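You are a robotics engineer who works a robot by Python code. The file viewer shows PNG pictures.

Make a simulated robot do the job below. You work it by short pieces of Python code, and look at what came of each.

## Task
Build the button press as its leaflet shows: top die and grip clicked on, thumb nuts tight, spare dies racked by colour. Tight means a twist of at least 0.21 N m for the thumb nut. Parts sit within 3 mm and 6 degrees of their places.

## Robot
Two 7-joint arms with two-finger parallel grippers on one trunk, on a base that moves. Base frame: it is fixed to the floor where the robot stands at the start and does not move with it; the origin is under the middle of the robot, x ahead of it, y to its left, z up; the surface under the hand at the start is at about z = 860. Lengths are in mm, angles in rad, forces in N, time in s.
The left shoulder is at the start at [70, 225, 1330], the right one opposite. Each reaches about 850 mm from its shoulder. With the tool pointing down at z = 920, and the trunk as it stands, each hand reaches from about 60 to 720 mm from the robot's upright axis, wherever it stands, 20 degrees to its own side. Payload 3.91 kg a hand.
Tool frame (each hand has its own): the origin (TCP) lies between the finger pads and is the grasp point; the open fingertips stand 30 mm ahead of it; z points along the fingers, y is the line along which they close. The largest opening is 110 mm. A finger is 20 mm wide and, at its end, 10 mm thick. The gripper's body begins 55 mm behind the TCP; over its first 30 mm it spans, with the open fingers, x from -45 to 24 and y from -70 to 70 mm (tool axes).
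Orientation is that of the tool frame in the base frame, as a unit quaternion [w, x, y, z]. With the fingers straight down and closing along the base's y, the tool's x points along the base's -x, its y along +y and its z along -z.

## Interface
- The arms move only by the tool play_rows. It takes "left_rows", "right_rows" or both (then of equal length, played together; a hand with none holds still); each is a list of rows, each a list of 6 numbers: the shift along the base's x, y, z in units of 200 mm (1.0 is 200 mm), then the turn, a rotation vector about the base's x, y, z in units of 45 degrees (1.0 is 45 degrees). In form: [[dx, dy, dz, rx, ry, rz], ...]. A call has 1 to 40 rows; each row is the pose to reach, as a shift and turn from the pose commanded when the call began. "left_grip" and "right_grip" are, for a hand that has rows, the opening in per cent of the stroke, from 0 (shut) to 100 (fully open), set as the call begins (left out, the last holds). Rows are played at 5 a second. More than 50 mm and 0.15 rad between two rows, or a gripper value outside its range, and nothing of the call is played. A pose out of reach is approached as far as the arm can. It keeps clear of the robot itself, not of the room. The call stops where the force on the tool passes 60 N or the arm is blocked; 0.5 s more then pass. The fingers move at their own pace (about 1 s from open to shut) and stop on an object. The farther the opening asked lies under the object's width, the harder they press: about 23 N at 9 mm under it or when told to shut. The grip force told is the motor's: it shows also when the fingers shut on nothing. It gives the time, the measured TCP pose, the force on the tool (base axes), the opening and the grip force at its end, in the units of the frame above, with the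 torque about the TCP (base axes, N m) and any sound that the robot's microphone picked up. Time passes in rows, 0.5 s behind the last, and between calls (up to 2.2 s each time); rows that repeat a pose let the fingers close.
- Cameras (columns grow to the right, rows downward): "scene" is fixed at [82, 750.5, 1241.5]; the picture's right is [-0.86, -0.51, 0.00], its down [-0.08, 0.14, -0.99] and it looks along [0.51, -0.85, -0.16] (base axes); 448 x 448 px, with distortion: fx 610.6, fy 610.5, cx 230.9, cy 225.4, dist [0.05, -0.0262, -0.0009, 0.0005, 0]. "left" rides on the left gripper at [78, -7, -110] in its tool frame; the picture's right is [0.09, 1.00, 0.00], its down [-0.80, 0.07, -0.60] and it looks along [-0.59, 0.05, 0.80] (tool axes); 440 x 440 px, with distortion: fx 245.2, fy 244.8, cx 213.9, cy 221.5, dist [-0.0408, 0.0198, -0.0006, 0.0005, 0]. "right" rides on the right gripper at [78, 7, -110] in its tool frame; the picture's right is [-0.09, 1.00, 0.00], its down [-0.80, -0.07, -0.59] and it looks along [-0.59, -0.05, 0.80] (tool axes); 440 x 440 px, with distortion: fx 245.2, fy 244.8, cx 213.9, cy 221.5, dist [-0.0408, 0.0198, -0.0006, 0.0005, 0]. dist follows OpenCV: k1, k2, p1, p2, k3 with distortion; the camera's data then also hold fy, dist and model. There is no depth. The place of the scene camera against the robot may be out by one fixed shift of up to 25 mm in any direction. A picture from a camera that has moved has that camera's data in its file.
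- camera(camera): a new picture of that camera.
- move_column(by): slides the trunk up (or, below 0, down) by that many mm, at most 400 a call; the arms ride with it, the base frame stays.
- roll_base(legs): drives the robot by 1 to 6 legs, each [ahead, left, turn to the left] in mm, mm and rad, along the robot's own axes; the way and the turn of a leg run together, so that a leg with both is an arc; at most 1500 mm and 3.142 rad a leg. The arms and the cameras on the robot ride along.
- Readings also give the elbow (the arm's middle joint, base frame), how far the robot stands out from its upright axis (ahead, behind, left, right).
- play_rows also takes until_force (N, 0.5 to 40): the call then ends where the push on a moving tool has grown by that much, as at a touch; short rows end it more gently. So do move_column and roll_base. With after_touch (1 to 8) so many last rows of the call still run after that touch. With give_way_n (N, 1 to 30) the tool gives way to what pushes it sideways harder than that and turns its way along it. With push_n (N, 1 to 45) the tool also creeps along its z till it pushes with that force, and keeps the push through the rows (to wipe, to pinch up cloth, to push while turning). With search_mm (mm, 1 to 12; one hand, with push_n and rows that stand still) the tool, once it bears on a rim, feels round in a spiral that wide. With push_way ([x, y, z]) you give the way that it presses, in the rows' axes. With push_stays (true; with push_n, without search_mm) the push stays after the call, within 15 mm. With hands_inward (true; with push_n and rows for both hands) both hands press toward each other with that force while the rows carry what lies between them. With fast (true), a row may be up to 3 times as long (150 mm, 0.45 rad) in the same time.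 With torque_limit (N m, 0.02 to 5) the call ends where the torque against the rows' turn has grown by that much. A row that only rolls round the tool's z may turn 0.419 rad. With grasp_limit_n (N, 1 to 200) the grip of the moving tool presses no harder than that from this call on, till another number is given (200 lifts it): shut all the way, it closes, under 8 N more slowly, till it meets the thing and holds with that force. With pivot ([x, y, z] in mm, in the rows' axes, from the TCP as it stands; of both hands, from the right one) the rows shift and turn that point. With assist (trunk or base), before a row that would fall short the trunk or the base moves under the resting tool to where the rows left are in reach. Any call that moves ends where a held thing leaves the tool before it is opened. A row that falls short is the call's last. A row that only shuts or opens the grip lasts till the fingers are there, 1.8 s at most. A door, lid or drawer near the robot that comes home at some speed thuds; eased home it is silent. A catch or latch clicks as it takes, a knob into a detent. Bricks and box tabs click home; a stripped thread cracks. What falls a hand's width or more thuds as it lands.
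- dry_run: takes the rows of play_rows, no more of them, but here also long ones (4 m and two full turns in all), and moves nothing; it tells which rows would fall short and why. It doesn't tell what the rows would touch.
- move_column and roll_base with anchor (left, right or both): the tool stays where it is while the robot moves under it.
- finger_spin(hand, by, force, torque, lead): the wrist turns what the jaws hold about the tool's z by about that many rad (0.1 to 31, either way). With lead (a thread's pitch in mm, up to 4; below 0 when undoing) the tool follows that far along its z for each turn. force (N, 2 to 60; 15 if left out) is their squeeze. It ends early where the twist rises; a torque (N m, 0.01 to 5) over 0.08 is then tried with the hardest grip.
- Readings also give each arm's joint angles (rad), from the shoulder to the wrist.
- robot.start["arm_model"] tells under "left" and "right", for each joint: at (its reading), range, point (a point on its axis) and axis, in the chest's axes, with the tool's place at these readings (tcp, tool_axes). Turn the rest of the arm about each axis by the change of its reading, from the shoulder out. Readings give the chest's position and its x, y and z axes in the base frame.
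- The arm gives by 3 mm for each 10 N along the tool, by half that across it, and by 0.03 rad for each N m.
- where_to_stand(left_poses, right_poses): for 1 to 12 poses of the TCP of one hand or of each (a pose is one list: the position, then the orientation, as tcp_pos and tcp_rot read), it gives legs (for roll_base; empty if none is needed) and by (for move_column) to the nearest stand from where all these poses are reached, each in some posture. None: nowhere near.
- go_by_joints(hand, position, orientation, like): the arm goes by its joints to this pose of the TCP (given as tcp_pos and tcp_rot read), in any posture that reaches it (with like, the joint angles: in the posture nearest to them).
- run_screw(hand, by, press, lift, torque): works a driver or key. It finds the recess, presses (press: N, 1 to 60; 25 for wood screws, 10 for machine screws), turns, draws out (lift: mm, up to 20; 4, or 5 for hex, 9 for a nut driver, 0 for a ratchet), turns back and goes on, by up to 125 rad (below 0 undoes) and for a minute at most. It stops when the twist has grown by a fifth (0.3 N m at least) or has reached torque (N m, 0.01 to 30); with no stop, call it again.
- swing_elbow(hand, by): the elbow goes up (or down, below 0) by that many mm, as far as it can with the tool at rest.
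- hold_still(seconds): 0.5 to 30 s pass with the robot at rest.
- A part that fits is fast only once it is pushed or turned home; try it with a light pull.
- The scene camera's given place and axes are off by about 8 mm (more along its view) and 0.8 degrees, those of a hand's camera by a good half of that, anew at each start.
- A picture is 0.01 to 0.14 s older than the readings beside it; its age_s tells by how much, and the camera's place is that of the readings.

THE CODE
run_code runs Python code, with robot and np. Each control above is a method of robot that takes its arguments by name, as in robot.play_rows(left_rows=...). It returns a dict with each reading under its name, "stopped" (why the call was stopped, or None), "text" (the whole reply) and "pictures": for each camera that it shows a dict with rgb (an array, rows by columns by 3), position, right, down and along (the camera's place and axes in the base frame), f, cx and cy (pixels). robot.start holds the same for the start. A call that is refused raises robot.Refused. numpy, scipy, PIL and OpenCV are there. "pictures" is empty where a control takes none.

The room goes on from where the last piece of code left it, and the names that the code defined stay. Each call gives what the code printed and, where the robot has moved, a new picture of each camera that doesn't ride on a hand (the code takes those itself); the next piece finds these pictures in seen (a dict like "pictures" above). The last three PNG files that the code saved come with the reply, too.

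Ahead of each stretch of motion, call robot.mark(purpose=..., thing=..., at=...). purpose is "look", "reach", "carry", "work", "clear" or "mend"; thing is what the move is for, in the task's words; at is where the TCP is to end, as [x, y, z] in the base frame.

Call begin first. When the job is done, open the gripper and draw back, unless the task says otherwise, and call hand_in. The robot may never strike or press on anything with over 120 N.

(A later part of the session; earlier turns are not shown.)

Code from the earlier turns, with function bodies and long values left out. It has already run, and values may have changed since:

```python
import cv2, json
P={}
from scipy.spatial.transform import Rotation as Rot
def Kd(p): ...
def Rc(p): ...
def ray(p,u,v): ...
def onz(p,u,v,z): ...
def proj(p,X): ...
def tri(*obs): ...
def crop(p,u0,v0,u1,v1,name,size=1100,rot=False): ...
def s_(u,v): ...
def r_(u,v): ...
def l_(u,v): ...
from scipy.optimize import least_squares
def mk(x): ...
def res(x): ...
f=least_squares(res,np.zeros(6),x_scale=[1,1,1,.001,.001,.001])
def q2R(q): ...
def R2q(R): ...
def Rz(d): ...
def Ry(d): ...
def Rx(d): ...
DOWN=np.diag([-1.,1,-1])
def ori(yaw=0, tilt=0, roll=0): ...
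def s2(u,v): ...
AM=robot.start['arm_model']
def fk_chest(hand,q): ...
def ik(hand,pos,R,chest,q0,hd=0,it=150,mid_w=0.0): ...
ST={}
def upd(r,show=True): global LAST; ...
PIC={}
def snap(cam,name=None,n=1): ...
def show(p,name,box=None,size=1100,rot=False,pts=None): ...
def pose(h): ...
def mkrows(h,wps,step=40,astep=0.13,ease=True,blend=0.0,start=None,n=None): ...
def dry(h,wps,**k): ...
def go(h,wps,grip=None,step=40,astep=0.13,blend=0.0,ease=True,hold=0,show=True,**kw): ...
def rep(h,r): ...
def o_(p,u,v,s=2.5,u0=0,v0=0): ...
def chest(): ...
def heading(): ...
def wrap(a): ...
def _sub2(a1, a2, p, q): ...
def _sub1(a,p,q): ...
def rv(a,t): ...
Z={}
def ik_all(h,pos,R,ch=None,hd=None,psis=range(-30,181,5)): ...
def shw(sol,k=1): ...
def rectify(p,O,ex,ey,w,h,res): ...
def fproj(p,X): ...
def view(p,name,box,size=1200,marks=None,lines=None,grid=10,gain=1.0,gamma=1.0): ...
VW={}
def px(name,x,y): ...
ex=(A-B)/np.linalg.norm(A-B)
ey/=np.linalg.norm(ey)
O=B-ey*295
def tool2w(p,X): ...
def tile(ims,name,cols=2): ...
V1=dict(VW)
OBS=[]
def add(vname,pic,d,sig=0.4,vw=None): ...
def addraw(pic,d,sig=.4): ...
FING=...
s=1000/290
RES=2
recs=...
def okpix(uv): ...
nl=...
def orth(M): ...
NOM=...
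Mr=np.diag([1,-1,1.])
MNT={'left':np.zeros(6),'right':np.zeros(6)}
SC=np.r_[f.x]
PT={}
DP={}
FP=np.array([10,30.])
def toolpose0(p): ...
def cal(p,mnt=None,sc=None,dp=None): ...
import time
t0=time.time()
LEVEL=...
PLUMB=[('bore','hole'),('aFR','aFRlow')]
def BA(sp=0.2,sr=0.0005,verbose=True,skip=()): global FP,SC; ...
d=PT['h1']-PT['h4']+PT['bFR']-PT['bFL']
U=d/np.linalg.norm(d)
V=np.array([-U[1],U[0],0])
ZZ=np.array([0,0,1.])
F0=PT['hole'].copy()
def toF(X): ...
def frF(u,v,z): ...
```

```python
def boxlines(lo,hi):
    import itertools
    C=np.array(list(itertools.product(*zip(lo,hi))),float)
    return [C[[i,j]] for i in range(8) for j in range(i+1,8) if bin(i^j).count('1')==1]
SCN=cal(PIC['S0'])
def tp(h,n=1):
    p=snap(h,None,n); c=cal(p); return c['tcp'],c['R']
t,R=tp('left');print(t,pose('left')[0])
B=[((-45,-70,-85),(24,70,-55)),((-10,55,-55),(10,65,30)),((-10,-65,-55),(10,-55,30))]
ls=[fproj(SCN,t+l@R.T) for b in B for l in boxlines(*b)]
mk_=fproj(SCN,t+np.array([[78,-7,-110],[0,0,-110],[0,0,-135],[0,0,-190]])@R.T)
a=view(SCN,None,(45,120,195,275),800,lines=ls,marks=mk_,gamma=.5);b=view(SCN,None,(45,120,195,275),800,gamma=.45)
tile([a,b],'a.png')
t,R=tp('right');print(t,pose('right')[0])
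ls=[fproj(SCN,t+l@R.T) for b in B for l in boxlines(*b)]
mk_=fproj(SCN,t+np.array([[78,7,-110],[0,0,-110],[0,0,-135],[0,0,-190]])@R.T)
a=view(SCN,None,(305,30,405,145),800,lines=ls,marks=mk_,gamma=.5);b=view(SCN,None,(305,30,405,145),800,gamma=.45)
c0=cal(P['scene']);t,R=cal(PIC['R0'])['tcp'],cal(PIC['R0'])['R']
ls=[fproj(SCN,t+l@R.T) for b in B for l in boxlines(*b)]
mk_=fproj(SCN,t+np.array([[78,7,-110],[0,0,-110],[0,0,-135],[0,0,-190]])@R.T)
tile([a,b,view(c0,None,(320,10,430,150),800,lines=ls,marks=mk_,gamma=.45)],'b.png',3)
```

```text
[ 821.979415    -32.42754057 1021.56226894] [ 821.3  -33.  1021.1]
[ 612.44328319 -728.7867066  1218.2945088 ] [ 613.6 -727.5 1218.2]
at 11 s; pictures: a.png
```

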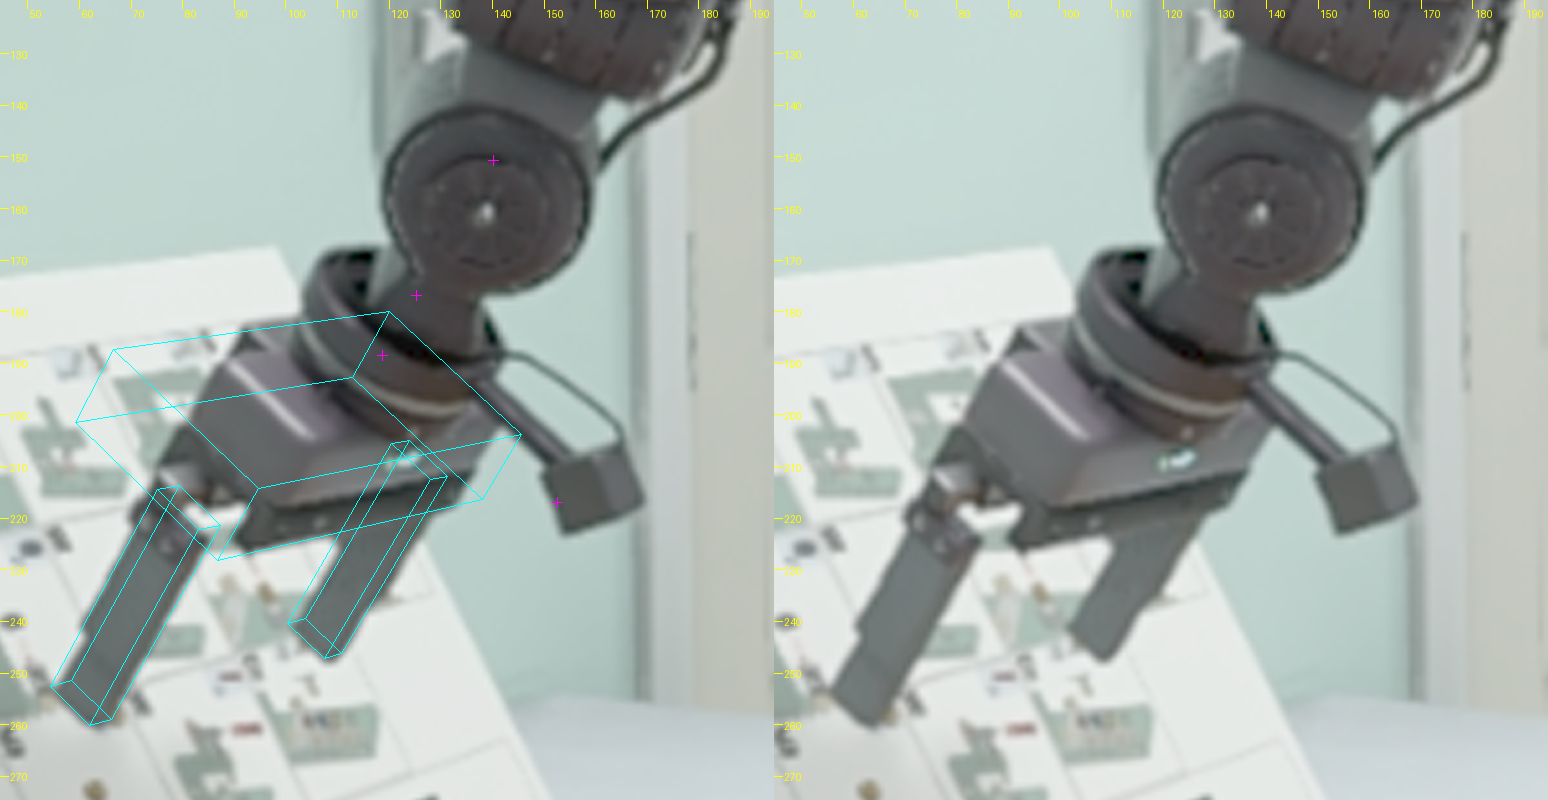

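View /workdir/runs/start0/b.png

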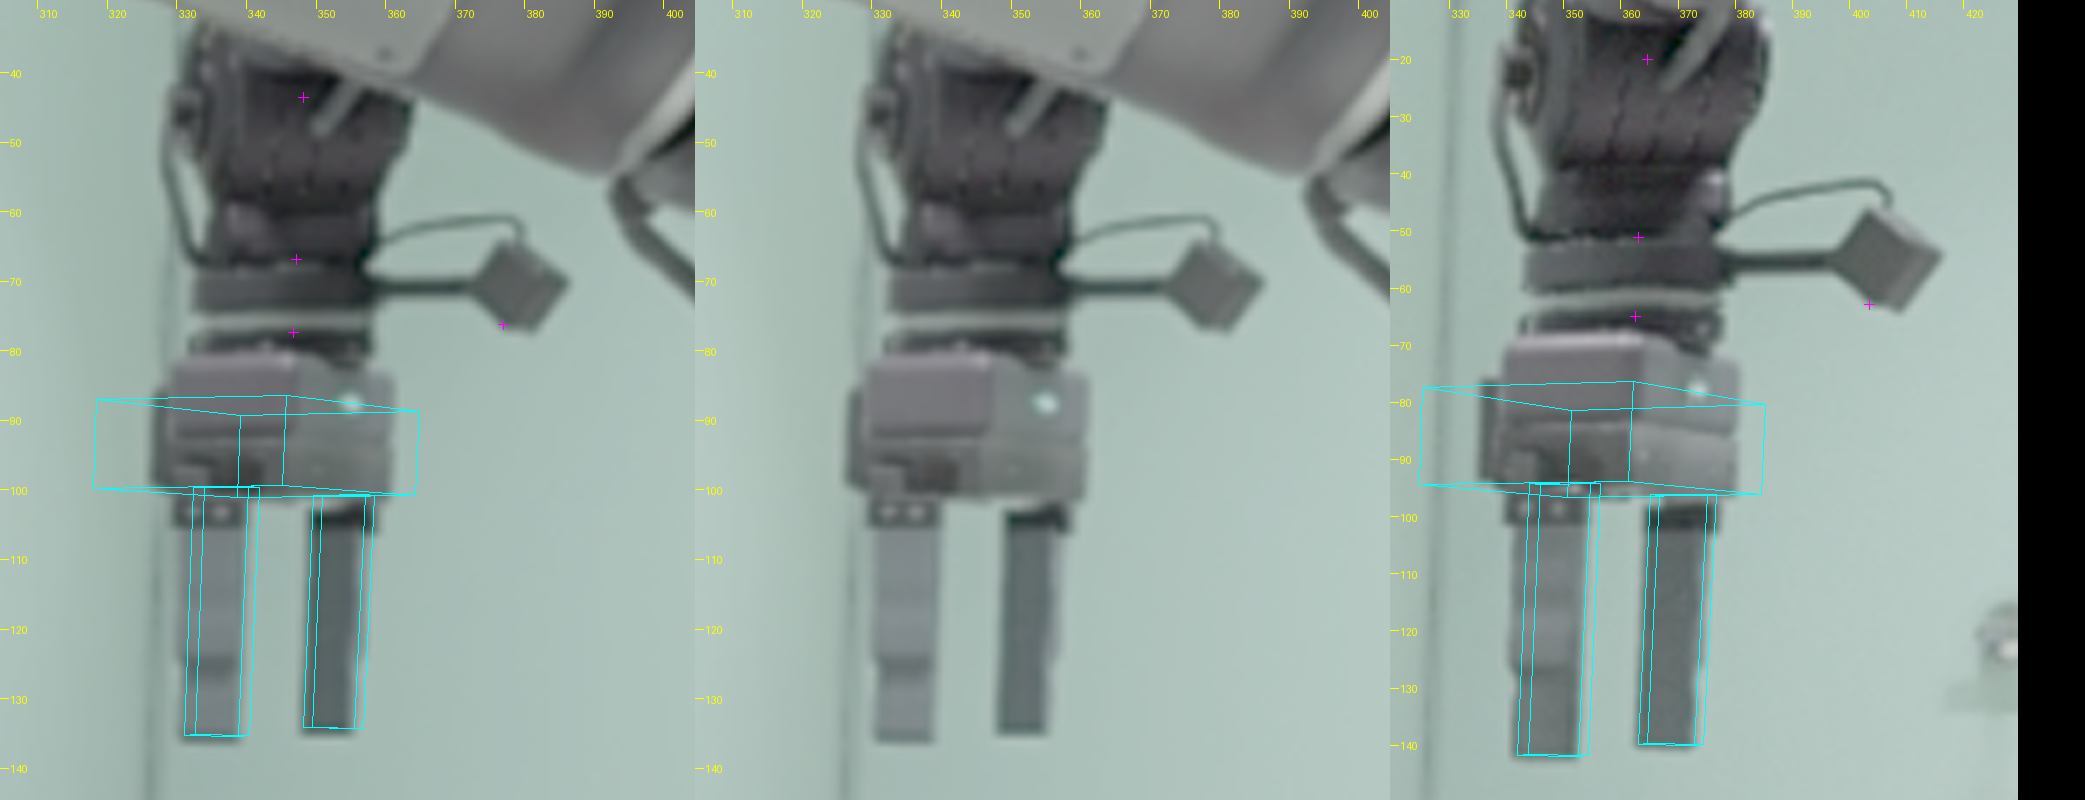

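```python
RF=np.c_[U,V,ZZ]; HF=np.degrees(np.arctan2(V[1],V[0]))
ENV={}
def ebox(name,c,R,half): ENV[name]=('b',np.array(c,float),R,np.array(half,float))
def fbox(name,lo,hi): lo=np.array(lo,float);hi=np.array(hi,float); ebox(name,frF(*((lo+hi)/2)),RF,(hi-lo)/2)
def ecyl(name,xy,r,z0,z1): ENV[name]=('c',np.array([xy[0],xy[1],(z0+z1)/2]),r,(z1-z0)/2)
def sdf(o,X):
    if o[0]=='b': q=np.abs((X-o[1])@o[2])-o[3]
    else: d=X-o[1]; q=np.c_[np.hypot(d[:,0],d[:,1])-o[2],np.abs(d[:,2])-o[3]]
    return np.linalg.norm(np.maximum(q,0),axis=1)+np.minimum(q.max(1),0)
def frame_env():
    fbox('base',(-190,-75,-20),(95,75,0));fbox('column',(-180,-22,0),(-128,22,142));fbox('arm',(-180,-22,102),(24,22,142))
    fbox('tower',(-71,-18,142),(-34,18,197));fbox('earF',(-71,-18,197),(-34,-7,229));fbox('earB',(-71,7,197),(-34,18,229));fbox('shelf',(-66,-30,229),(-38,-7,238))
    ecyl('st1',frF(-75,-54,0),3,880,906);ecyl('st2',frF(-75,54,0),3,880,906);ecyl('st3',frF(-52,-18.5,0),3,1118,1136)
frame_env()
RT=Rz(6.1);TC=(PT['trBL']+PT['trFR'])/2;TZ=866
ebox('table',[790,-170,840],RT,[320,420,20]);ebox('tray',[TC[0],TC[1],863],RT,[153,215,3])
ebox('rail',[752,-8,873.5],RT,[22,207,7.5])
nrm=np.cross(ex,ey);ebox('leaflet',O+ex*205+ey*147.5,np.c_[ex,ey,nrm],[207,149,2])
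for n,r_c,z0 in [('holder',21,881),('grey',11,881),('red',11,881),('blue',11,881),('yellow',11,881),('white',11,881),('pin',8,881),('ram',13,881),('spring',12,866),('bush',17,866),('grip',16,866),('tdie',11,866),('nutA',15,866),('nutB',15,866),('nutC',15,866),('w1',9,866),('w2',9,866),('ring',17,866)]:
    ecyl(n,PT[n],r_c,z0,PT[n][2])
ecyl('post',PT['ram'],15,881,913)
fd=PT['fh2']-PT['fh1'];fd/=np.linalg.norm(fd);fn=np.array([fd[1],-fd[0],0]);FC=(PT['fh1']+PT['fh2'])/2
ebox('fence',FC-[0,0,3.5],np.c_[fn,fd,ZZ],[15,70,3.5]);ebox('fenceup',FC+fn*12.5+[0,0,11],np.c_[fn,fd,ZZ],[2.5,35,11])
ebox('lever',[508,85,879],RT,[12,60,6]);ecyl('keeper',[600,125],22,866,897)
def boxpts(lo,hi,d=6):
    ax=[np.linspace(a,b,max(2,int(np.ceil((b-a)/d))+1)) for a,b in zip(lo,hi)]; G=np.array(np.meshgrid(*ax,indexing='ij')).reshape(3,-1).T
    return G[((G==lo)|(G==hi)).any(1)]
_GP={}
def gripper_pts(h,w):
    key=(h,round(w))
    if key not in _GP:
        sy=-7 if h=='left' else 7; a=w/2; G={}
        G['finger']=np.vstack([boxpts((-10,a,8),(10,a+10,30),4),boxpts((-10,-a-10,8),(10,-a,30),4),boxpts((-11,a,-55),(11,a+15,8)),boxpts((-11,-a-15,-55),(11,-a,8))])
        G['body']=np.vstack([boxpts((-25,-48,-105),(25,48,-54)),boxpts((-45,-22,-92),(-24,22,-55))])
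        th=np.linspace(0,2*np.pi,24,endpoint=False)
        G['wrist']=np.array([[r*np.cos(t),r*np.sin(t),z] for z,r in [(-110,33),(-122,33),(-135,33),(-150,36),(-165,42),(-190,48),(-215,42)] for t in th])
        G['cam']=np.vstack([boxpts((-13,-13,-13),(13,13,13))@Ry(-36).T+[85,sy,-124],boxpts((30,sy-4,-129),(75,sy+4,-121))])
        _GP[key]=G
    return _GP[key]
def clear(h,p,R,w,ignore=(),elbow=None,top=3):
    G=dict(gripper_pts(h,w)); out=[]
    for g,X in G.items():
        Xw=p+X@R.T
        for n,o in ENV.items():
            if n in ignore: continue
            out.append((round(float(sdf(o,Xw).min()),1),g,n))
    if elbow is not None:
        W=p-190*R[:,2]; Xw=W+np.linspace(0,1,25)[:,None]*(elbow-W)
        for n,o in ENV.items(): out.append((round(float(sdf(o,Xw).min()-48),1),'forearm',n))
    return sorted(out)[:top]
def rows2poses(h,rows,start=None):
    p0,R0=start or pose(h); return [(p0+np.array(r[:3])*200,Rot.from_rotvec(np.array(r[3:])*np.pi/4).as_matrix()@R0) for r in rows]
def check(h,wps,w,ignore=(),start=None,step=15,blend=0,gstep=40,gastep=.13,top=4,ik=False):
    rows=mkrows(h,wps,gstep,gastep,False,blend,start); rows=mkrows(h,wps,gstep,gastep,False,blend,start,n=len(rows)*3); best={}
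    for i,(p,R) in enumerate(rows2poses(h,rows,start)):
        for d,g,n in clear(h,p,R,w,ignore):
            if (g,n) not in best or d<best[g,n][0]: best[g,n]=(d,g,n,p.round().tolist())
    print('clear',sorted(best.values())[:top])
def top_(yaw,tilt): return ori(yaw,tilt,180)   # camera on the upper / far side
def rng(h,p,R,ch=None,hd=None):
    s=[x for x in ik_all(h,p,R,ch,hd,range(-20,171,10)) if x[1][1]<np.pi/2 and x[2]>.05]
    return (s[0][0],s[-1][0],len(s),max(s,key=lambda x:x[2])[1].round(2).tolist(),round(max(x[2] for x in s),2)) if s else None
def tcp_for(c,R,off): return np.array(c,float)-R@np.array(off,float)
for nm,c,yaw in [('holder',PT['holder'],6),('grey',PT['grey'],0),('hole',frF(0,0,16),-30),('hole',frF(0,0,16),-45),('hole',frF(0,0,16),-9),('front',frF(-60,-130,120),-35)]:
    R=top_(yaw,52);p=tcp_for(c,R,[0,0,20]);print(nm,yaw,p.round(),rng('left',p,R),clear('left',p,R,54,ignore=[nm]))
def jpath(h,q0,q1,n=20):
    C=Rz(heading());out=[]
    for t in np.linspace(0,1,n):
        p,R,pts,_=fk_chest(h,q0+(q1-q0)*t); out.append((chest()+C@p,C@R,chest()+C@pts[3]))
    return out
res_=[]
for s_p,s_R in [([700,60,1150],ori(3,25)),([640,120,1180],ori(3,15)),([600,160,1150],ori(10,10)),([650,220,1150],ori(20,20))]:
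  q0=[x for x in ik_all('left',s_p,s_R,psis=range(100,150,5)) if x[1][1]>np.pi/2]
  if not q0: print('none',s_p);continue
  q0=q0[len(q0)//2][1]
  for e_p,e_R in [([640,100,1100],top_(6,45)),([650,95,1040],top_(6,50))]:
    for ps,q1,m,e in ik_all('left',e_p,e_R,psis=[40,60,80]):
        if q1[1]>np.pi/2: continue
        J=jpath('left',q0,q1);X=np.array([j[0] for j in J]);Ln=np.linspace(s_p,e_p,50)
        dev=max(np.linalg.norm(Ln-x,axis=1).min() for x in X)
        print(s_p,e_p,ps,q0.round(1),q1.round(1),'dev',round(dev),'min',X.min(0).round(),'max',X.max(0).round())
```

```text
holder 6 [720. 101. 910.] (-20, 130, 13, [-0.01, 1.05, -0.42, 1.56, -0.12, -0.37, -1.95], np.float64(0.96)) [(2.6, 'finger', 'rail'), (2.8, 'finger', 'post'), (4.7, 'finger', 'ram')]
grey 0 [ 742. -104.  905.] (-20, 120, 12, [0.25, 0.77, -0.75, 1.66, 0.02, -0.69, -2.13], np.float64(0.85)) [(-2.6, 'finger', 'rail'), (-2.6, 'finger', 'red'), (-2.5, 'finger', 'blue')]
hole -30 [ 617. -471.  908.] (-20, 130, 13, [0.76, 0.29, -1.62, 1.61, 0.18, -0.92, -2.04], np.float64(0.69)) [(2.0, 'finger', 'base'), (15.7, 'body', 'st1'), (16.6, 'body', 'arm')]
hole -45 [ 619. -468.  908.] (-20, 130, 13, [0.73, 0.38, -1.54, 1.63, -0.02, -0.67, -2.13], np.float64(0.78)) [(2.0, 'finger', 'base'), (4.1, 'body', 'st1'), (4.2, 'body', 'arm')]
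hole -9 [ 615. -477.  908.] (-20, 130, 13, [0.66, 0.12, -1.56, 1.5, 0.66, -1.18, -2.32], np.float64(0.52)) [(2.0, 'finger', 'base'), (21.8, 'finger', 'table'), (29.2, 'body', 'base')]
front -35 [ 499. -391. 1012.] (-20, 140, 14, [-0.54, 0.1, -0.71, 2.3, 0.32, -0.86, 2.72], np.float64(0.22)) [(79.2, 'finger', 'arm'), (87.1, 'finger', 'tower'), (89.1, 'finger', 'column')]
[700, 60, 1150] [640, 100, 1100] 40 [-0.3  2.1  0.   1.9 -0.7  0.1  2.2] [-0.3  0.6  0.5  2.1 -1.1 -0.8 -1.9] dev 75 min [ 627.   50. 1044.] max [ 673.   91. 1119.]
[700, 60, 1150] [640, 100, 1100] 60 [-0.3  2.1  0.   1.9 -0.7  0.1  2.2] [-0.5  0.9  0.5  2.1 -0.9 -0.6 -1.7] dev 66 min [ 621.   44. 1047.] max [ 673.   91. 1119.]
[700, 60, 1150] [640, 100, 1100] 80 [-0.3  2.1  0.   1.9 -0.7  0.1  2.2] [-0.9  1.2  0.7  2.1 -0.7 -0.5 -1.5] dev 82 min [ 619.   25. 1056.] max [ 673.   91. 1119.]
[700, 60, 1150] [650, 95, 1040] 40 [-0.3  2.1  0.   1.9 -0.7  0.1  2.2] [-0.4  0.5  0.4  2.1 -0.7 -0.7 -2.2] dev 49 min [ 645.   50. 1010.] max [ 684.   91. 1119.]
[700, 60, 1150] [650, 95, 1040] 60 [-0.3  2.1  0.   1.9 -0.7  0.1  2.2] [-0.5  0.8  0.4  2.1 -0.6 -0.6 -2. ] dev 46 min [ 639.   47. 1010.] max [ 679.   91. 1119.]
[700, 60, 1150] [650, 95, 1040] 80 [-0.3  2.1  0.   1.9 -0.7  0.1  2.2] [-0.7  1.1  0.4  2.1 -0.4 -0.5 -1.8] dev 53 min [ 638.   40. 1016.] max [ 678.   91. 1119.]
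[640, 120, 1180] [640, 100, 1100] 40 [-0.   2.1 -0.2  1.8 -0.9  0.4  2. ] [-0.3  0.6  0.5  2.1 -1.1 -0.8 -1.9] dev 90 min [ 600.   19. 1044.] max [ 660.  153. 1144.]
[640, 120, 1180] [640, 100, 1100] 60 [-0.   2.1 -0.2  1.8 -0.9  0.4  2. ] [-0.5  0.9  0.5  2.1 -0.9 -0.6 -1.7] dev 87 min [ 600.   24. 1047.] max [ 651.  153. 1144.]
[640, 120, 1180] [640, 100, 1100] 80 [-0.   2.1 -0.2  1.8 -0.9  0.4  2. ] [-0.9  1.2  0.7  2.1 -0.7 -0.5 -1.5] dev 94 min [ 600.   19. 1053.] max [ 648.  153. 1144.]
[640, 120, 1180] [650, 95, 1040] 40 [-0.   2.1 -0.2  1.8 -0.9  0.4  2. ] [-0.4  0.5  0.4  2.1 -0.7 -0.7 -2.2] dev 90 min [ 600.   13. 1010.] max [ 684.  153. 1144.]
[640, 120, 1180] [650, 95, 1040] 60 [-0.   2.1 -0.2  1.8 -0.9  0.4  2. ] [-0.5  0.8  0.4  2.1 -0.6 -0.6 -2. ] dev 76 min [ 600.   22. 1010.] max [ 671.  153. 1144.]
[640, 120, 1180] [650, 95, 1040] 80 [-0.   2.1 -0.2  1.8 -0.9  0.4  2. ] [-0.7  1.1  0.4  2.1 -0.4 -0.5 -1.8] dev 68 min [ 600.   28. 1016.] max [ 664.  153. 1144.]
[600, 160, 1150] [640, 100, 1100] 40 [ 0.1  2.1 -0.4  1.8 -0.9  0.3  2. ] [-0.3  0.6  0.5  2.1 -1.1 -0.8 -1.9] dev 107 min [ 551.    5. 1044.] max [ 656.  189. 1114.]
[600, 160, 1150] [640, 100, 1100] 60 [ 0.1  2.1 -0.4  1.8 -0.9  0.3  2. ] [-0.5  0.9  0.5  2.1 -0.9 -0.6 -1.7] dev 101 min [ 551.   17. 1040.] max [ 645.  189. 1114.]
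[600, 160, 1150] [640, 100, 1100] 80 [ 0.1  2.1 -0.4  1.8 -0.9  0.3  2. ] [-0.9  1.2  0.7  2.1 -0.7 -0.5 -1.5] dev 102 min [ 551.   20. 1036.] max [ 638.  189. 1114.]
[600, 160, 1150] [650, 95, 1040] 40 [ 0.1  2.1 -0.4  1.8 -0.9  0.3  2. ] [-0.4  0.5  0.4  2.1 -0.7 -0.7 -2.2] dev 103 min [ 551.   -4. 1010.] max [ 681.  189. 1114.]
[600, 160, 1150] [650, 95, 1040] 60 [ 0.1  2.1 -0.4  1.8 -0.9  0.3  2. ] [-0.5  0.8  0.4  2.1 -0.6 -0.6 -2. ] dev 86 min [ 551.   12. 1010.] max [ 665.  189. 1114.]
[600, 160, 1150] [650, 95, 1040] 80 [ 0.1  2.1 -0.4  1.8 -0.9  0.3  2. ] [-0.7  1.1  0.4  2.1 -0.4 -0.5 -1.8] dev 73 min [ 551.   27. 1016.] max [ 655.  189. 1114.]
[650, 220, 1150] [640, 100, 1100] 40 [-0.1  2.  -0.3  1.7 -0.8  0.3  2.1] [-0.3  0.6  0.5  2.1 -1.1 -0.8 -1.9] dev 92 min [ 609.   34. 1031.] max [ 660.  242. 1116.]
[650, 220, 1150] [640, 100, 1100] 60 [-0.1  2.  -0.3  1.7 -0.8  0.3  2.1] [-0.5  0.9  0.5  2.1 -0.9 -0.6 -1.7] dev 86 min [ 609.   47. 1029.] max [ 651.  242. 1116.]
[650, 220, 1150] [640, 100, 1100] 80 [-0.1  2.  -0.3  1.7 -0.8  0.3  2.1] [-0.9  1.2  0.7  2.1 -0.7 -0.5 -1.5] dev 84 min [ 609.   53. 1029.] max [ 650.  242. 1116.]
[650, 220, 1150] [650, 95, 1040] 40 [-0.1  2.  -0.3  1.7 -0.8  0.3  2.1] [-0.4  0.5  0.4  2.1 -0.7 -0.7 -2.2] dev 72 min [ 609.   32. 1010.] max [ 680.  242. 1116.]
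[650, 220, 1150] [650, 95, 1040] 60 [-0.1  2.  -0.3  1.7 -0.8  0.3  2.1] [-0.5  0.8  0.4  2.1 -0.6 -0.6 -2. ] dev 60 min [ 609.   47. 1008.] max [ 667.  242. 1116.]
[650, 220, 1150] [650, 95, 1040] 80 [-0.1  2.  -0.3  1.7 -0.8  0.3  2.1] [-0.7  1.1  0.4  2.1 -0.4 -0.5 -1.8] dev 57 min [ 609.   60. 1007.] max [ 661.  242. 1116.]
at 11 s; pictures: none, as the robot has not moved
```

```python
def ik_all(h,pos,R,ch=None,hd=None,psis=range(-30,181,5),branch=None):
    ch=chest() if ch is None else np.array(ch,float); hd=heading() if hd is None else hd
    C=Rz(hd); pc=C.T@(np.array(pos,float)-ch); Rt=C.T@R; sg=1 if h=='left' else -1
    A=Z[h]['axs']; Sh=np.array([66.5,225*sg,.4]); W=pc-190*Rt[:,2]; d=W-Sh; D=np.linalg.norm(d)
    u0=np.array([20,0,-300.]); lo,hi=np.array(AM[h]['range']).T; out=[]
    n=d/D; e1=np.array([0,0,-1.])+n*n[2]; e1/=np.linalg.norm(e1); e2=np.cross(n,e1)*sg; RD=Rt@DOWN.T
    for ps in psis:
        b=e1*np.cos(np.radians(ps))+e2*np.sin(np.radians(ps)); F1=np.c_[n,b,np.cross(n,b)]; q5=0.;ok=False
        for it in range(25):
            f0=np.array([-20,0,-285.])+rv(A[4],q5)@np.array([0,0,-75.]); lp=np.hypot(f0[0],f0[2])
            c=(D*D-u0@u0-f0@f0)/(2*np.linalg.norm(u0)*lp)
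            if abs(c)>1: break
            q4=np.arccos(c)+np.arctan2(20,300)+np.arctan2(20,-f0[2]); R4=rv(A[3],q4); w0=u0+R4@f0
            n0=w0/np.linalg.norm(w0); b0=u0-n0*(u0@n0); b0/=np.linalg.norm(b0); Rs=F1@np.c_[n0,b0,np.cross(n0,b0)].T
            Rw=(Rs@R4).T@RD; sol=min(_sub2(A[4],A[5],A[6],Rw@A[6]),key=lambda s:abs(s[0]))
            if abs(sol[0]-q5)<2e-3: ok=True;q5,q6=sol;break
            q5+=.8*(sol[0]-q5)
        if not ok: continue
        M=(rv(A[4],q5)@rv(A[5],q6)).T@Rw; q7=_sub1(A[6],np.array([1.,0,0]),M[:,0])
        for q1,q2 in _sub2(A[0],A[1],A[2],Rs@A[2]):
            if branch=='A' and q2>np.pi/2: continue
            M=(rv(A[0],q1)@rv(A[1],q2)).T@Rs; q3=_sub1(A[2],np.array([1.,0,0]),M[:,0])
            q=np.array([q1,q2,q3,q4,q5,q6,q7]); m=np.minimum(q-lo,hi-q).min()
            if m>0: out.append((ps,q,float(m),ch+C@(Sh+Rs@u0)))
    return out
p,R=pose('left');shw([x for x in ik_all('left',p,R,psis=range(110,140,5))]);print(ST['left_joint angles'],ST['left_elbow'])
for nm,c,yaw in [('holder',PT['holder'],6),('grey',PT['grey'],0),('hole',frF(0,0,16),-25),('hole',frF(0,0,16),-9),('front',frF(-60,-100,120),-35),('front',frF(-150,-100,150),-25)]:
    R=top_(yaw,52);p=tcp_for(c,R,[0,0,20]);print(nm,yaw,p.round(),rng('left',p,R))
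for s_p,s_R in [([740,30,1100],ori(3,30)),([700,60,1150],ori(3,25)),([660,100,1150],ori(3,20))]:
  q0=[x for x in ik_all('left',s_p,s_R,psis=range(100,150,5)) if x[1][1]>np.pi/2]
  q0=q0[len(q0)//2][1]
  for e_p,e_R in [([640,100,1100],top_(6,45)),([650,95,1060],top_(6,40))]:
    for ps,q1,m,e in ik_all('left',e_p,e_R,psis=[60,75],branch='A'):
        J=jpath('left',q0,q1);X=np.array([j[0] for j in J]);Ln=np.linspace(s_p,e_p,50)
        dev=max(np.linalg.norm(Ln-x,axis=1).min() for x in X)
        print(s_p,e_p,ps,q0.round(1),q1.round(1),'dev',round(dev),'min',X.min(0).round(),'max',X.max(0).round(),min(clear('left',j[0],j[1],110,elbow=j[2])[0] for j in J))
```

```text
110 [ 1.58  0.88 -1.88  1.43 -0.76 -0.3   2.11] 0.69 [ 435.  101. 1324.]
115 [ 1.67  0.86 -2.02  1.44 -0.71 -0.26  2.17] 0.55 [ 440.   97. 1340.]
120 [ 1.75  0.82 -2.15  1.44 -0.67 -0.22  2.24] 0.42 [ 444.   91. 1356.]
125 [ 1.82  0.79 -2.27  1.45 -0.62 -0.18  2.3 ] 0.29 [ 449.   83. 1371.]
130 [ 1.88  0.74 -2.39  1.46 -0.56 -0.15  2.36] 0.18 [ 453.   75. 1385.]
135 [ 1.93  0.69 -2.49  1.47 -0.51 -0.12  2.43] 0.07 [ 458.   64. 1399.]
[-1.145, 2.505, 0.531, 1.489, -0.438, -0.099, 2.505] [459.7, 54.1, 1418.1]
holder 6 [720. 101. 910.] (-20, 120, 12, [-0.02, 1.05, -0.39, 1.56, -0.15, -0.37, -1.95], 0.96)
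grey 0 [ 742. -104.  905.] (-20, 120, 12, [0.83, 0.96, -1.54, 1.66, 0.06, -0.71, -1.63], 0.85)
hole -25 [ 616. -473.  908.] (-20, 140, 14, [0.77, 0.24, -1.71, 1.59, 0.3, -1.01, -2.01], 0.64)
hole -9 [ 615. -477.  908.] (-20, 120, 12, [0.8, 0.08, -1.8, 1.47, 0.5, -1.26, -1.93], 0.48)
front -35 [ 528. -395. 1012.] (-20, 150, 16, [0.39, 0.6, -1.39, 2.23, 0.43, -1.06, -2.63], 0.29)
front -25 [ 541. -309. 1042.] (-20, 150, 15, [2.06, 0.16, -2.46, 2.41, -0.57, -1.06, -0.12], 0.11)
[740, 30, 1100] [640, 100, 1100] 60 [-0.7  2.2  0.4  1.8 -0.7  0.   2.3] [-0.3  0.9  0.6  2.1 -1.2 -0.6 -1.6] dev 35 min [ 640.   30. 1101.] max [ 740.  111. 1118.] (99.1, 'finger', 'ram')
[740, 30, 1100] [640, 100, 1100] 75 [-0.7  2.2  0.4  1.8 -0.7  0.   2.3] [-0.6  1.1  0.7  2.1 -1.  -0.5 -1.5] dev 10 min [ 640.   30. 1101.] max [ 740.  100. 1105.] (93.6, 'finger', 'ram')
[740, 30, 1100] [650, 95, 1060] 60 [-0.7  2.2  0.4  1.8 -0.7  0.   2.3] [-0.2  0.9  0.4  2.  -1.2 -0.6 -1.6] dev 63 min [ 650.   30. 1061.] max [ 740.  134. 1114.] (73.5, 'finger', 'ram')
[740, 30, 1100] [650, 95, 1060] 75 [-0.7  2.2  0.4  1.8 -0.7  0.   2.3] [-0.4  1.1  0.4  2.  -1.  -0.5 -1.5] dev 41 min [ 650.   30. 1061.] max [ 740.  112. 1105.] (73.5, 'finger', 'ram')
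[700, 60, 1150] [640, 100, 1100] 60 [-0.5  2.1  0.3  1.8 -0.9  0.1  2.3] [-0.3  0.9  0.6  2.1 -1.2 -0.6 -1.6] dev 11 min [ 640.   60. 1101.] max [ 700.  100. 1152.] (107.2, 'finger', 'ram')
[700, 60, 1150] [640, 100, 1100] 75 [-0.5  2.1  0.3  1.8 -0.9  0.1  2.3] [-0.6  1.1  0.7  2.1 -1.  -0.5 -1.5] dev 15 min [ 640.   59. 1101.] max [ 700.  100. 1152.] (100.7, 'finger', 'ram')
[700, 60, 1150] [650, 95, 1060] 60 [-0.5  2.1  0.3  1.8 -0.9  0.1  2.3] [-0.2  0.9  0.4  2.  -1.2 -0.6 -1.6] dev 36 min [ 650.   60. 1061.] max [ 700.  114. 1152.] (73.5, 'finger', 'ram')
[700, 60, 1150] [650, 95, 1060] 75 [-0.5  2.1  0.3  1.8 -0.9  0.1  2.3] [-0.4  1.1  0.4  2.  -1.  -0.5 -1.5] dev 17 min [ 650.   60. 1061.] max [ 700.   98. 1152.] (73.5, 'finger', 'ram')
[660, 100, 1150] [640, 100, 1100] 60 [-0.3  2.1  0.1  1.8 -0.9  0.2  2.2] [-0.3  0.9  0.6  2.1 -1.2 -0.6 -1.6] dev 28 min [ 640.   78. 1101.] max [ 666.  100. 1151.] (103.6, 'finger', 'ram')
[660, 100, 1150] [640, 100, 1100] 75 [-0.3  2.1  0.1  1.8 -0.9  0.2  2.2] [-0.6  1.1  0.7  2.1 -1.  -0.5 -1.5] dev 45 min [ 640.   61. 1101.] max [ 668.  100. 1151.] (99.4, 'finger', 'ram')
[660, 100, 1150] [650, 95, 1060] 60 [-0.3  2.1  0.1  1.8 -0.9  0.2  2.2] [-0.2  0.9  0.4  2.  -1.2 -0.6 -1.6] dev 10 min [ 650.   95. 1061.] max [ 665.  100. 1151.] (73.5, 'finger', 'ram')
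[660, 100, 1150] [650, 95, 1060] 75 [-0.3  2.1  0.1  1.8 -0.9  0.2  2.2] [-0.4  1.1  0.4  2.  -1.  -0.5 -1.5] dev 14 min [ 650.   88. 1061.] max [ 665.  100. 1151.] (73.5, 'finger', 'ram')
at 11 s; pictures: none, as the robot has not moved
```

```python
robot.mark(purpose='reach',thing='die holder',at=[720,101,910])
go('left',[([735,30,1105],ori(3,30))],grip=60)
eP,eR=np.array([655,96,1060.]),top_(6,45)
q1=ik_all('left',eP,eR,psis=[72],branch='A')[0][1]
J=jpath('left',np.array(ST['left_joint angles']),q1);cl=min(clear('left',j[0],j[1],60,elbow=j[2])[0] for j in J);print(q1,cl)
assert cl[0]>40
r=upd(robot.go_by_joints(hand='left',position=eP.tolist(),orientation=R2q(eR),like=q1.tolist()),False);rep('left',r);print(ST['left_elbow'])
p=snap('left','L6',8);c=cal(p)
names=[n for n in PT if not n.startswith('lf')]
view(c,'a.png',(0,0,440,280),1600,marks=[m for m in fproj(c,[PT[n] for n in names]) if abs(m).max()<500],grid=20)
```

```text
t=12.3 stop=None left p=[ 732.8   28.6 1106.3] z=[ 0.498  0.021 -0.867] x=[-0.866 -0.046 -0.498] F=[0.5, 0.1, 0.0] M=[-0.03, 0.01, 0.04] w=60.1 gf=0.1 q=[-0.69, 2.2, 0.38, 1.79, -0.67, 0.02, 2.36]
  >> left joints allow a turn about the tool's z of: [5.585, -0.698]
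[-0.42136728  1.07834066  0.44962916  2.00821994 -0.87360824 -0.54539032 -1.62374777] (71.9, 'finger', 'ram')
t=17.1 stop=None left p=[ 654.7   96.1 1060.2] z=[ 0.705  0.076 -0.706] x=[0.702 0.072 0.709] F=[0.4, -0.8, 0.1] M=[0.0, -0.02, -0.02] w=60.1 gf=0.0 q=[-0.44, 1.08, 0.46, 2.02, -0.86, -0.54, -1.62]
[186.8, 153.8, 1202.3]
at 17 s; pictures: scene, a.png
```

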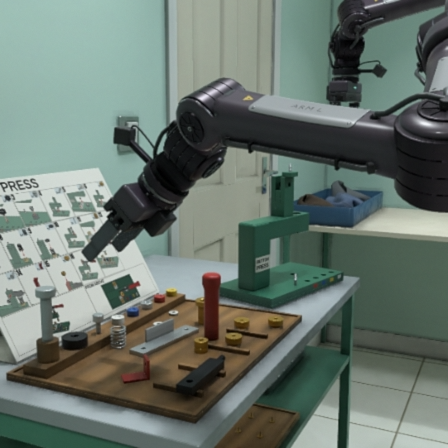

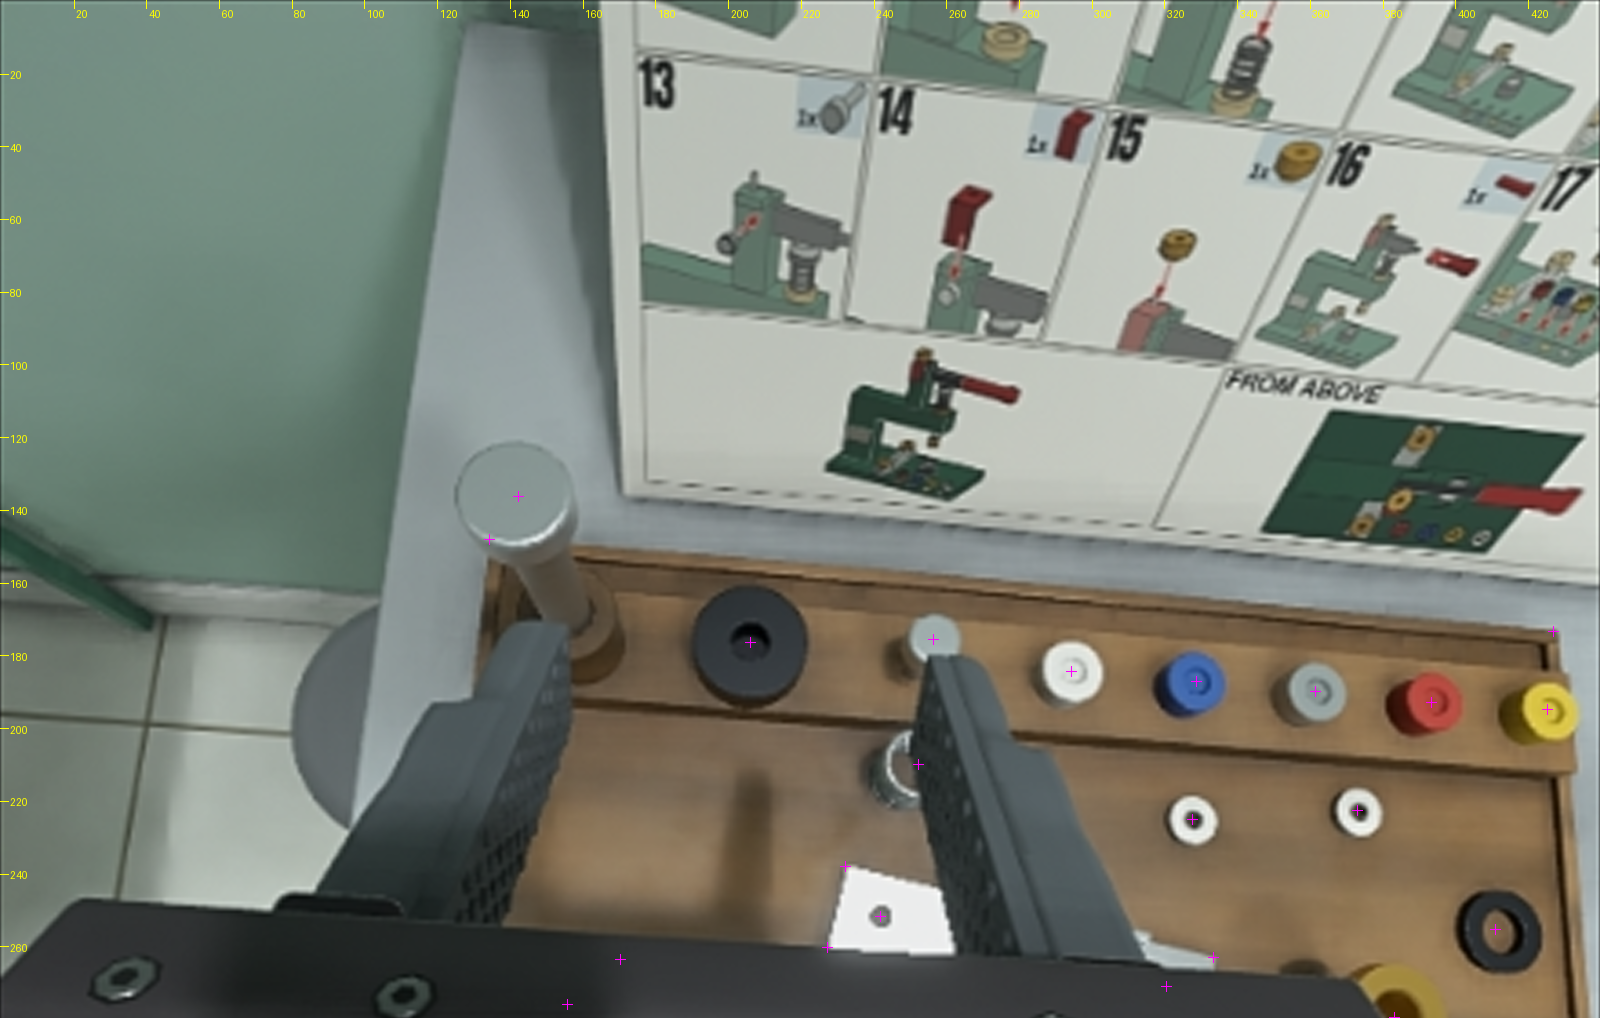

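```python
add('a.png','L6',dict(ram=(514,495),holder=(750,642),pin=(935,639),white=(1073,671),blue=(1195,680),grey=(1317,690),red=(1432,700),yellow=(1549,709),w2=(1193,819),w1=(1359,812),fh2=(881,915),fc4=(846,865),trBR=(1557,630),ring=(1501,931)),vw={'a.png':(PIC['L6'],)+VW['a.png'][1:]})
s=1600/440
FING+=[('left',60.1,1,-1,(567.5)/s-.5,(625.5)/s-.5),('left',60.1,1,1,929.5/s-.5,655.5/s-.5)]
BA(.4,.001)
def C(k): return cal(PIC[k],dp=DP.get(k))
def circ(c,r,n=48,R=np.eye(3)):
    t=np.linspace(0,2*np.pi,n+1); return np.array(c,float)+r*(np.cos(t)[:,None]*R[:,0]+np.sin(t)[:,None]*R[:,1])
def cyl(c,r,h,R=np.eye(3)): # top centre c, height h downward
    return [circ(c,r,R=R),circ(np.array(c)-h*R[:,2],r,R=R)]
def zoom(c,X,half,curves=(),size=400,gamma=.7,pts=None):
    uv=fproj(c,X)[0]; d=np.linalg.norm(np.array(X)-c['position']); k=max(6,int(half*c['f']/d))
    return view(c,None,(int(uv[0])-k,int(uv[1])-k,int(uv[0])+k,int(uv[1])+k),size,lines=[fproj(c,l) for l in curves],grid=0,gamma=gamma,marks=None if pts is None else fproj(c,pts))
SH={'holder':lambda c:cyl(c,20,16)+[circ(c,6.5)],'white':lambda c:cyl(c,10,12),'pin':lambda c:cyl(c,8,10)+cyl(c-[0,0,10],4,22),'w1':lambda c:cyl(c,9,3),'ring':lambda c:cyl(c,16,4)+[circ(c,8.5)],'ram':lambda c:cyl(c,12,10)+cyl(c-[0,0,10],7,64),'spring':lambda c:cyl(c,11.5,32),'bush':lambda c:cyl(c,16,7)+cyl(c-[0,0,7],11,37)+[circ(c,7.5)],'tdie':lambda c:cyl(c,11,20),'nutC':lambda c:cyl(c,14,10)+cyl(c-[0,0,10],7,4),'grip':lambda c:cyl(c,15,20)+cyl(c-[0,0,20],12,90)}
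for fn_,ns in [('a.png',['holder','white','pin','w1']),('b.png',['ring','spring','bush','ram']),('c.png',['tdie','nutC','grip'])]:
    ims=[]
    for n in ns:
        hh={'ram':60,'grip':70,'bush':35,'spring':28}.get(n,25)
        for k in (['S0','L1','L2','L6'] if fn_!='c.png' else ['S0','L0','L1','R0']):
            ims.append(zoom(C(k),PT[n]-[0,0,{'ram':45,'grip':50,'bush':20,'spring':15,'pin':14}.get(n,5)],hh,SH[n](PT[n]),380))
    tile(ims,fn_,4)
for n,X in PT.items():
    if not n.startswith('lf'): print(n,X.round(1),end='; ')
```

```text
L0 rms 0.21 [] [ 0.0916  0.2491 -0.1118  0.0008  0.0001  0.0008]
L1 rms 0.28 [('grip', [0.1, 1.4])] [-0.2565 -0.1727  0.2422 -0.0011  0.0004 -0.0009]
L2 rms 0.16 [] [ 0.5439  0.143   0.1415  0.0004 -0.001   0.0006]
L3 rms 0.06 [] [-0.3844  0.1387 -0.1335  0.0002  0.0003 -0.0002]
L4 rms 0.04 [] [ 0.0857 -0.0241  0.094  -0.     -0.0001  0.0001]
L5 rms 0.08 [] [-0.3829 -0.1486 -0.4935 -0.0004  0.0004  0.0003]
L6 rms 0.14 [] [-0.0096 -0.1737 -0.1145  0.0002  0.0001 -0.0002]
R0 rms 0.3 [('grip', [0.7, 1.2])] [ 0.458  -0.1557  0.2727 -0.0001 -0.0011 -0.001 ]
R1 rms 0.18 [] [ 0.0355 -0.1101  0.0872 -0.0003  0.0003  0.0005]
R2 rms 0.38 [] [-0.1741  0.2456  0.0208  0.0007  0.0004 -0.0001]
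S0 rms 0.31 [('bore', [-1.3, -0.1])] 
fing [-0.3  0.2  0.1 -0.4  0.2  0.2 -0.1  0.2 -0.1 -0.1  0.5  0.5 -0.1 -0.3 -0.1 -0.3  0.7  0.1 -0.8 -0.2] 
cost 79.87213610692248 mnt {'left': [-2.1533, 4.7986, 2.0663, -0.0069, 0.0008, -0.0044], 'right': [-0.1217, 4.33, 1.4976, -0.002, -0.0099, 0.0007]} sd [0.2451, 0.1843, 0.5466, 0.0009, 0.0012, 0.001, 0.3152, 0.3098, 0.5791, 0.0014, 0.0017, 0.0012] [-10.0182  12.0661  -7.1007   0.0069   0.0112  -0.01  ] [ 9.49147041 29.10168131]
aBR [ 648.2 -506.  1021.5]; aFR [ 604.9 -499.5 1021.5]; aFRlow [ 604.9 -499.5  983.1]; bBR [ 689.3 -584.9  880.1]; bFL [ 587.1 -280.3  880.1]; bFLlow [ 586.6 -281.   861.1]; bFR [ 542.2 -561.7  880.1]; bFRlow [ 542.2 -561.7  860.2]; blue [753.6 -57.9 892.3]; bore [ 630.2 -479.4 1021.5]; bush [ 645.3 -127.6  909.5]; e1 [ 607.3 -436.2 1118.1]; e6 [ 658.3 -412.  1108.7]; fc1 [628.5 -82.3 873.1]; fc2 [657.8 -84.4 873.2]; fc3 [638.6  57.3 873.2]; fc4 [668.2  55.3 873.2]; fh1 [644.5 -67.7 873.2]; fh2 [652.4  40.1 873.2]; grey [ 758.7 -103.9  892.3]; grip [593.4 -70.5 975.2]; h1 [ 565.5 -544.3  880.1]; h2 [ 570.8 -510.6  880.1]; h3 [ 576.1 -476.9  880.1]; h4 [ 581.6 -443.2  880.1]; holder [735.8 102.6 897.5]; hole [ 630.3 -479.4  880.1]; k1 [604.2 143.9 869. ]; k2 [622.2 128.8 869. ]; lev1 [503.6  40.9 884.8]; lev2 [492.7 140.3 884.8]; lev3 [515.7 142.5 884.8]; lev4 [527.1  43.1 884.8]; levh [506.4 125.4 884.8]; nutA [ 528.7 -179.3  879.9]; nutB [ 576.9 -142.1  879.9]; nutC [548.8 -65.  879.9]; pin [742.8  42.7 913. ]; pinhole [ 621.3 -426.  1091. ]; ram [730.1 162.4 988.4]; red [ 763.  -149.1  892.3]; ring [ 685.5 -199.   870.6]; spring [704.2  39.1 896.9]; st1 [ 589.3 -397.   905.7]; st3 [ 620.2 -425.5 1135.8]; tdie [576.9 -10.5 885.1]; trBL [767.9 206.9 868.5]; trBR [ 813.5 -220.8  868.5]; trFL [464.  174.6 868.5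]; trFR [ 509.4 -253.2  868.5]; w1 [ 722.6 -138.9  870.3]; w2 [708.  -73.  870.3]; white [748.7 -12.1 892.3]; yellow [ 768.5 -195.4  892.3];
at 17 s; pictures: a.png, b.png, c.png
```

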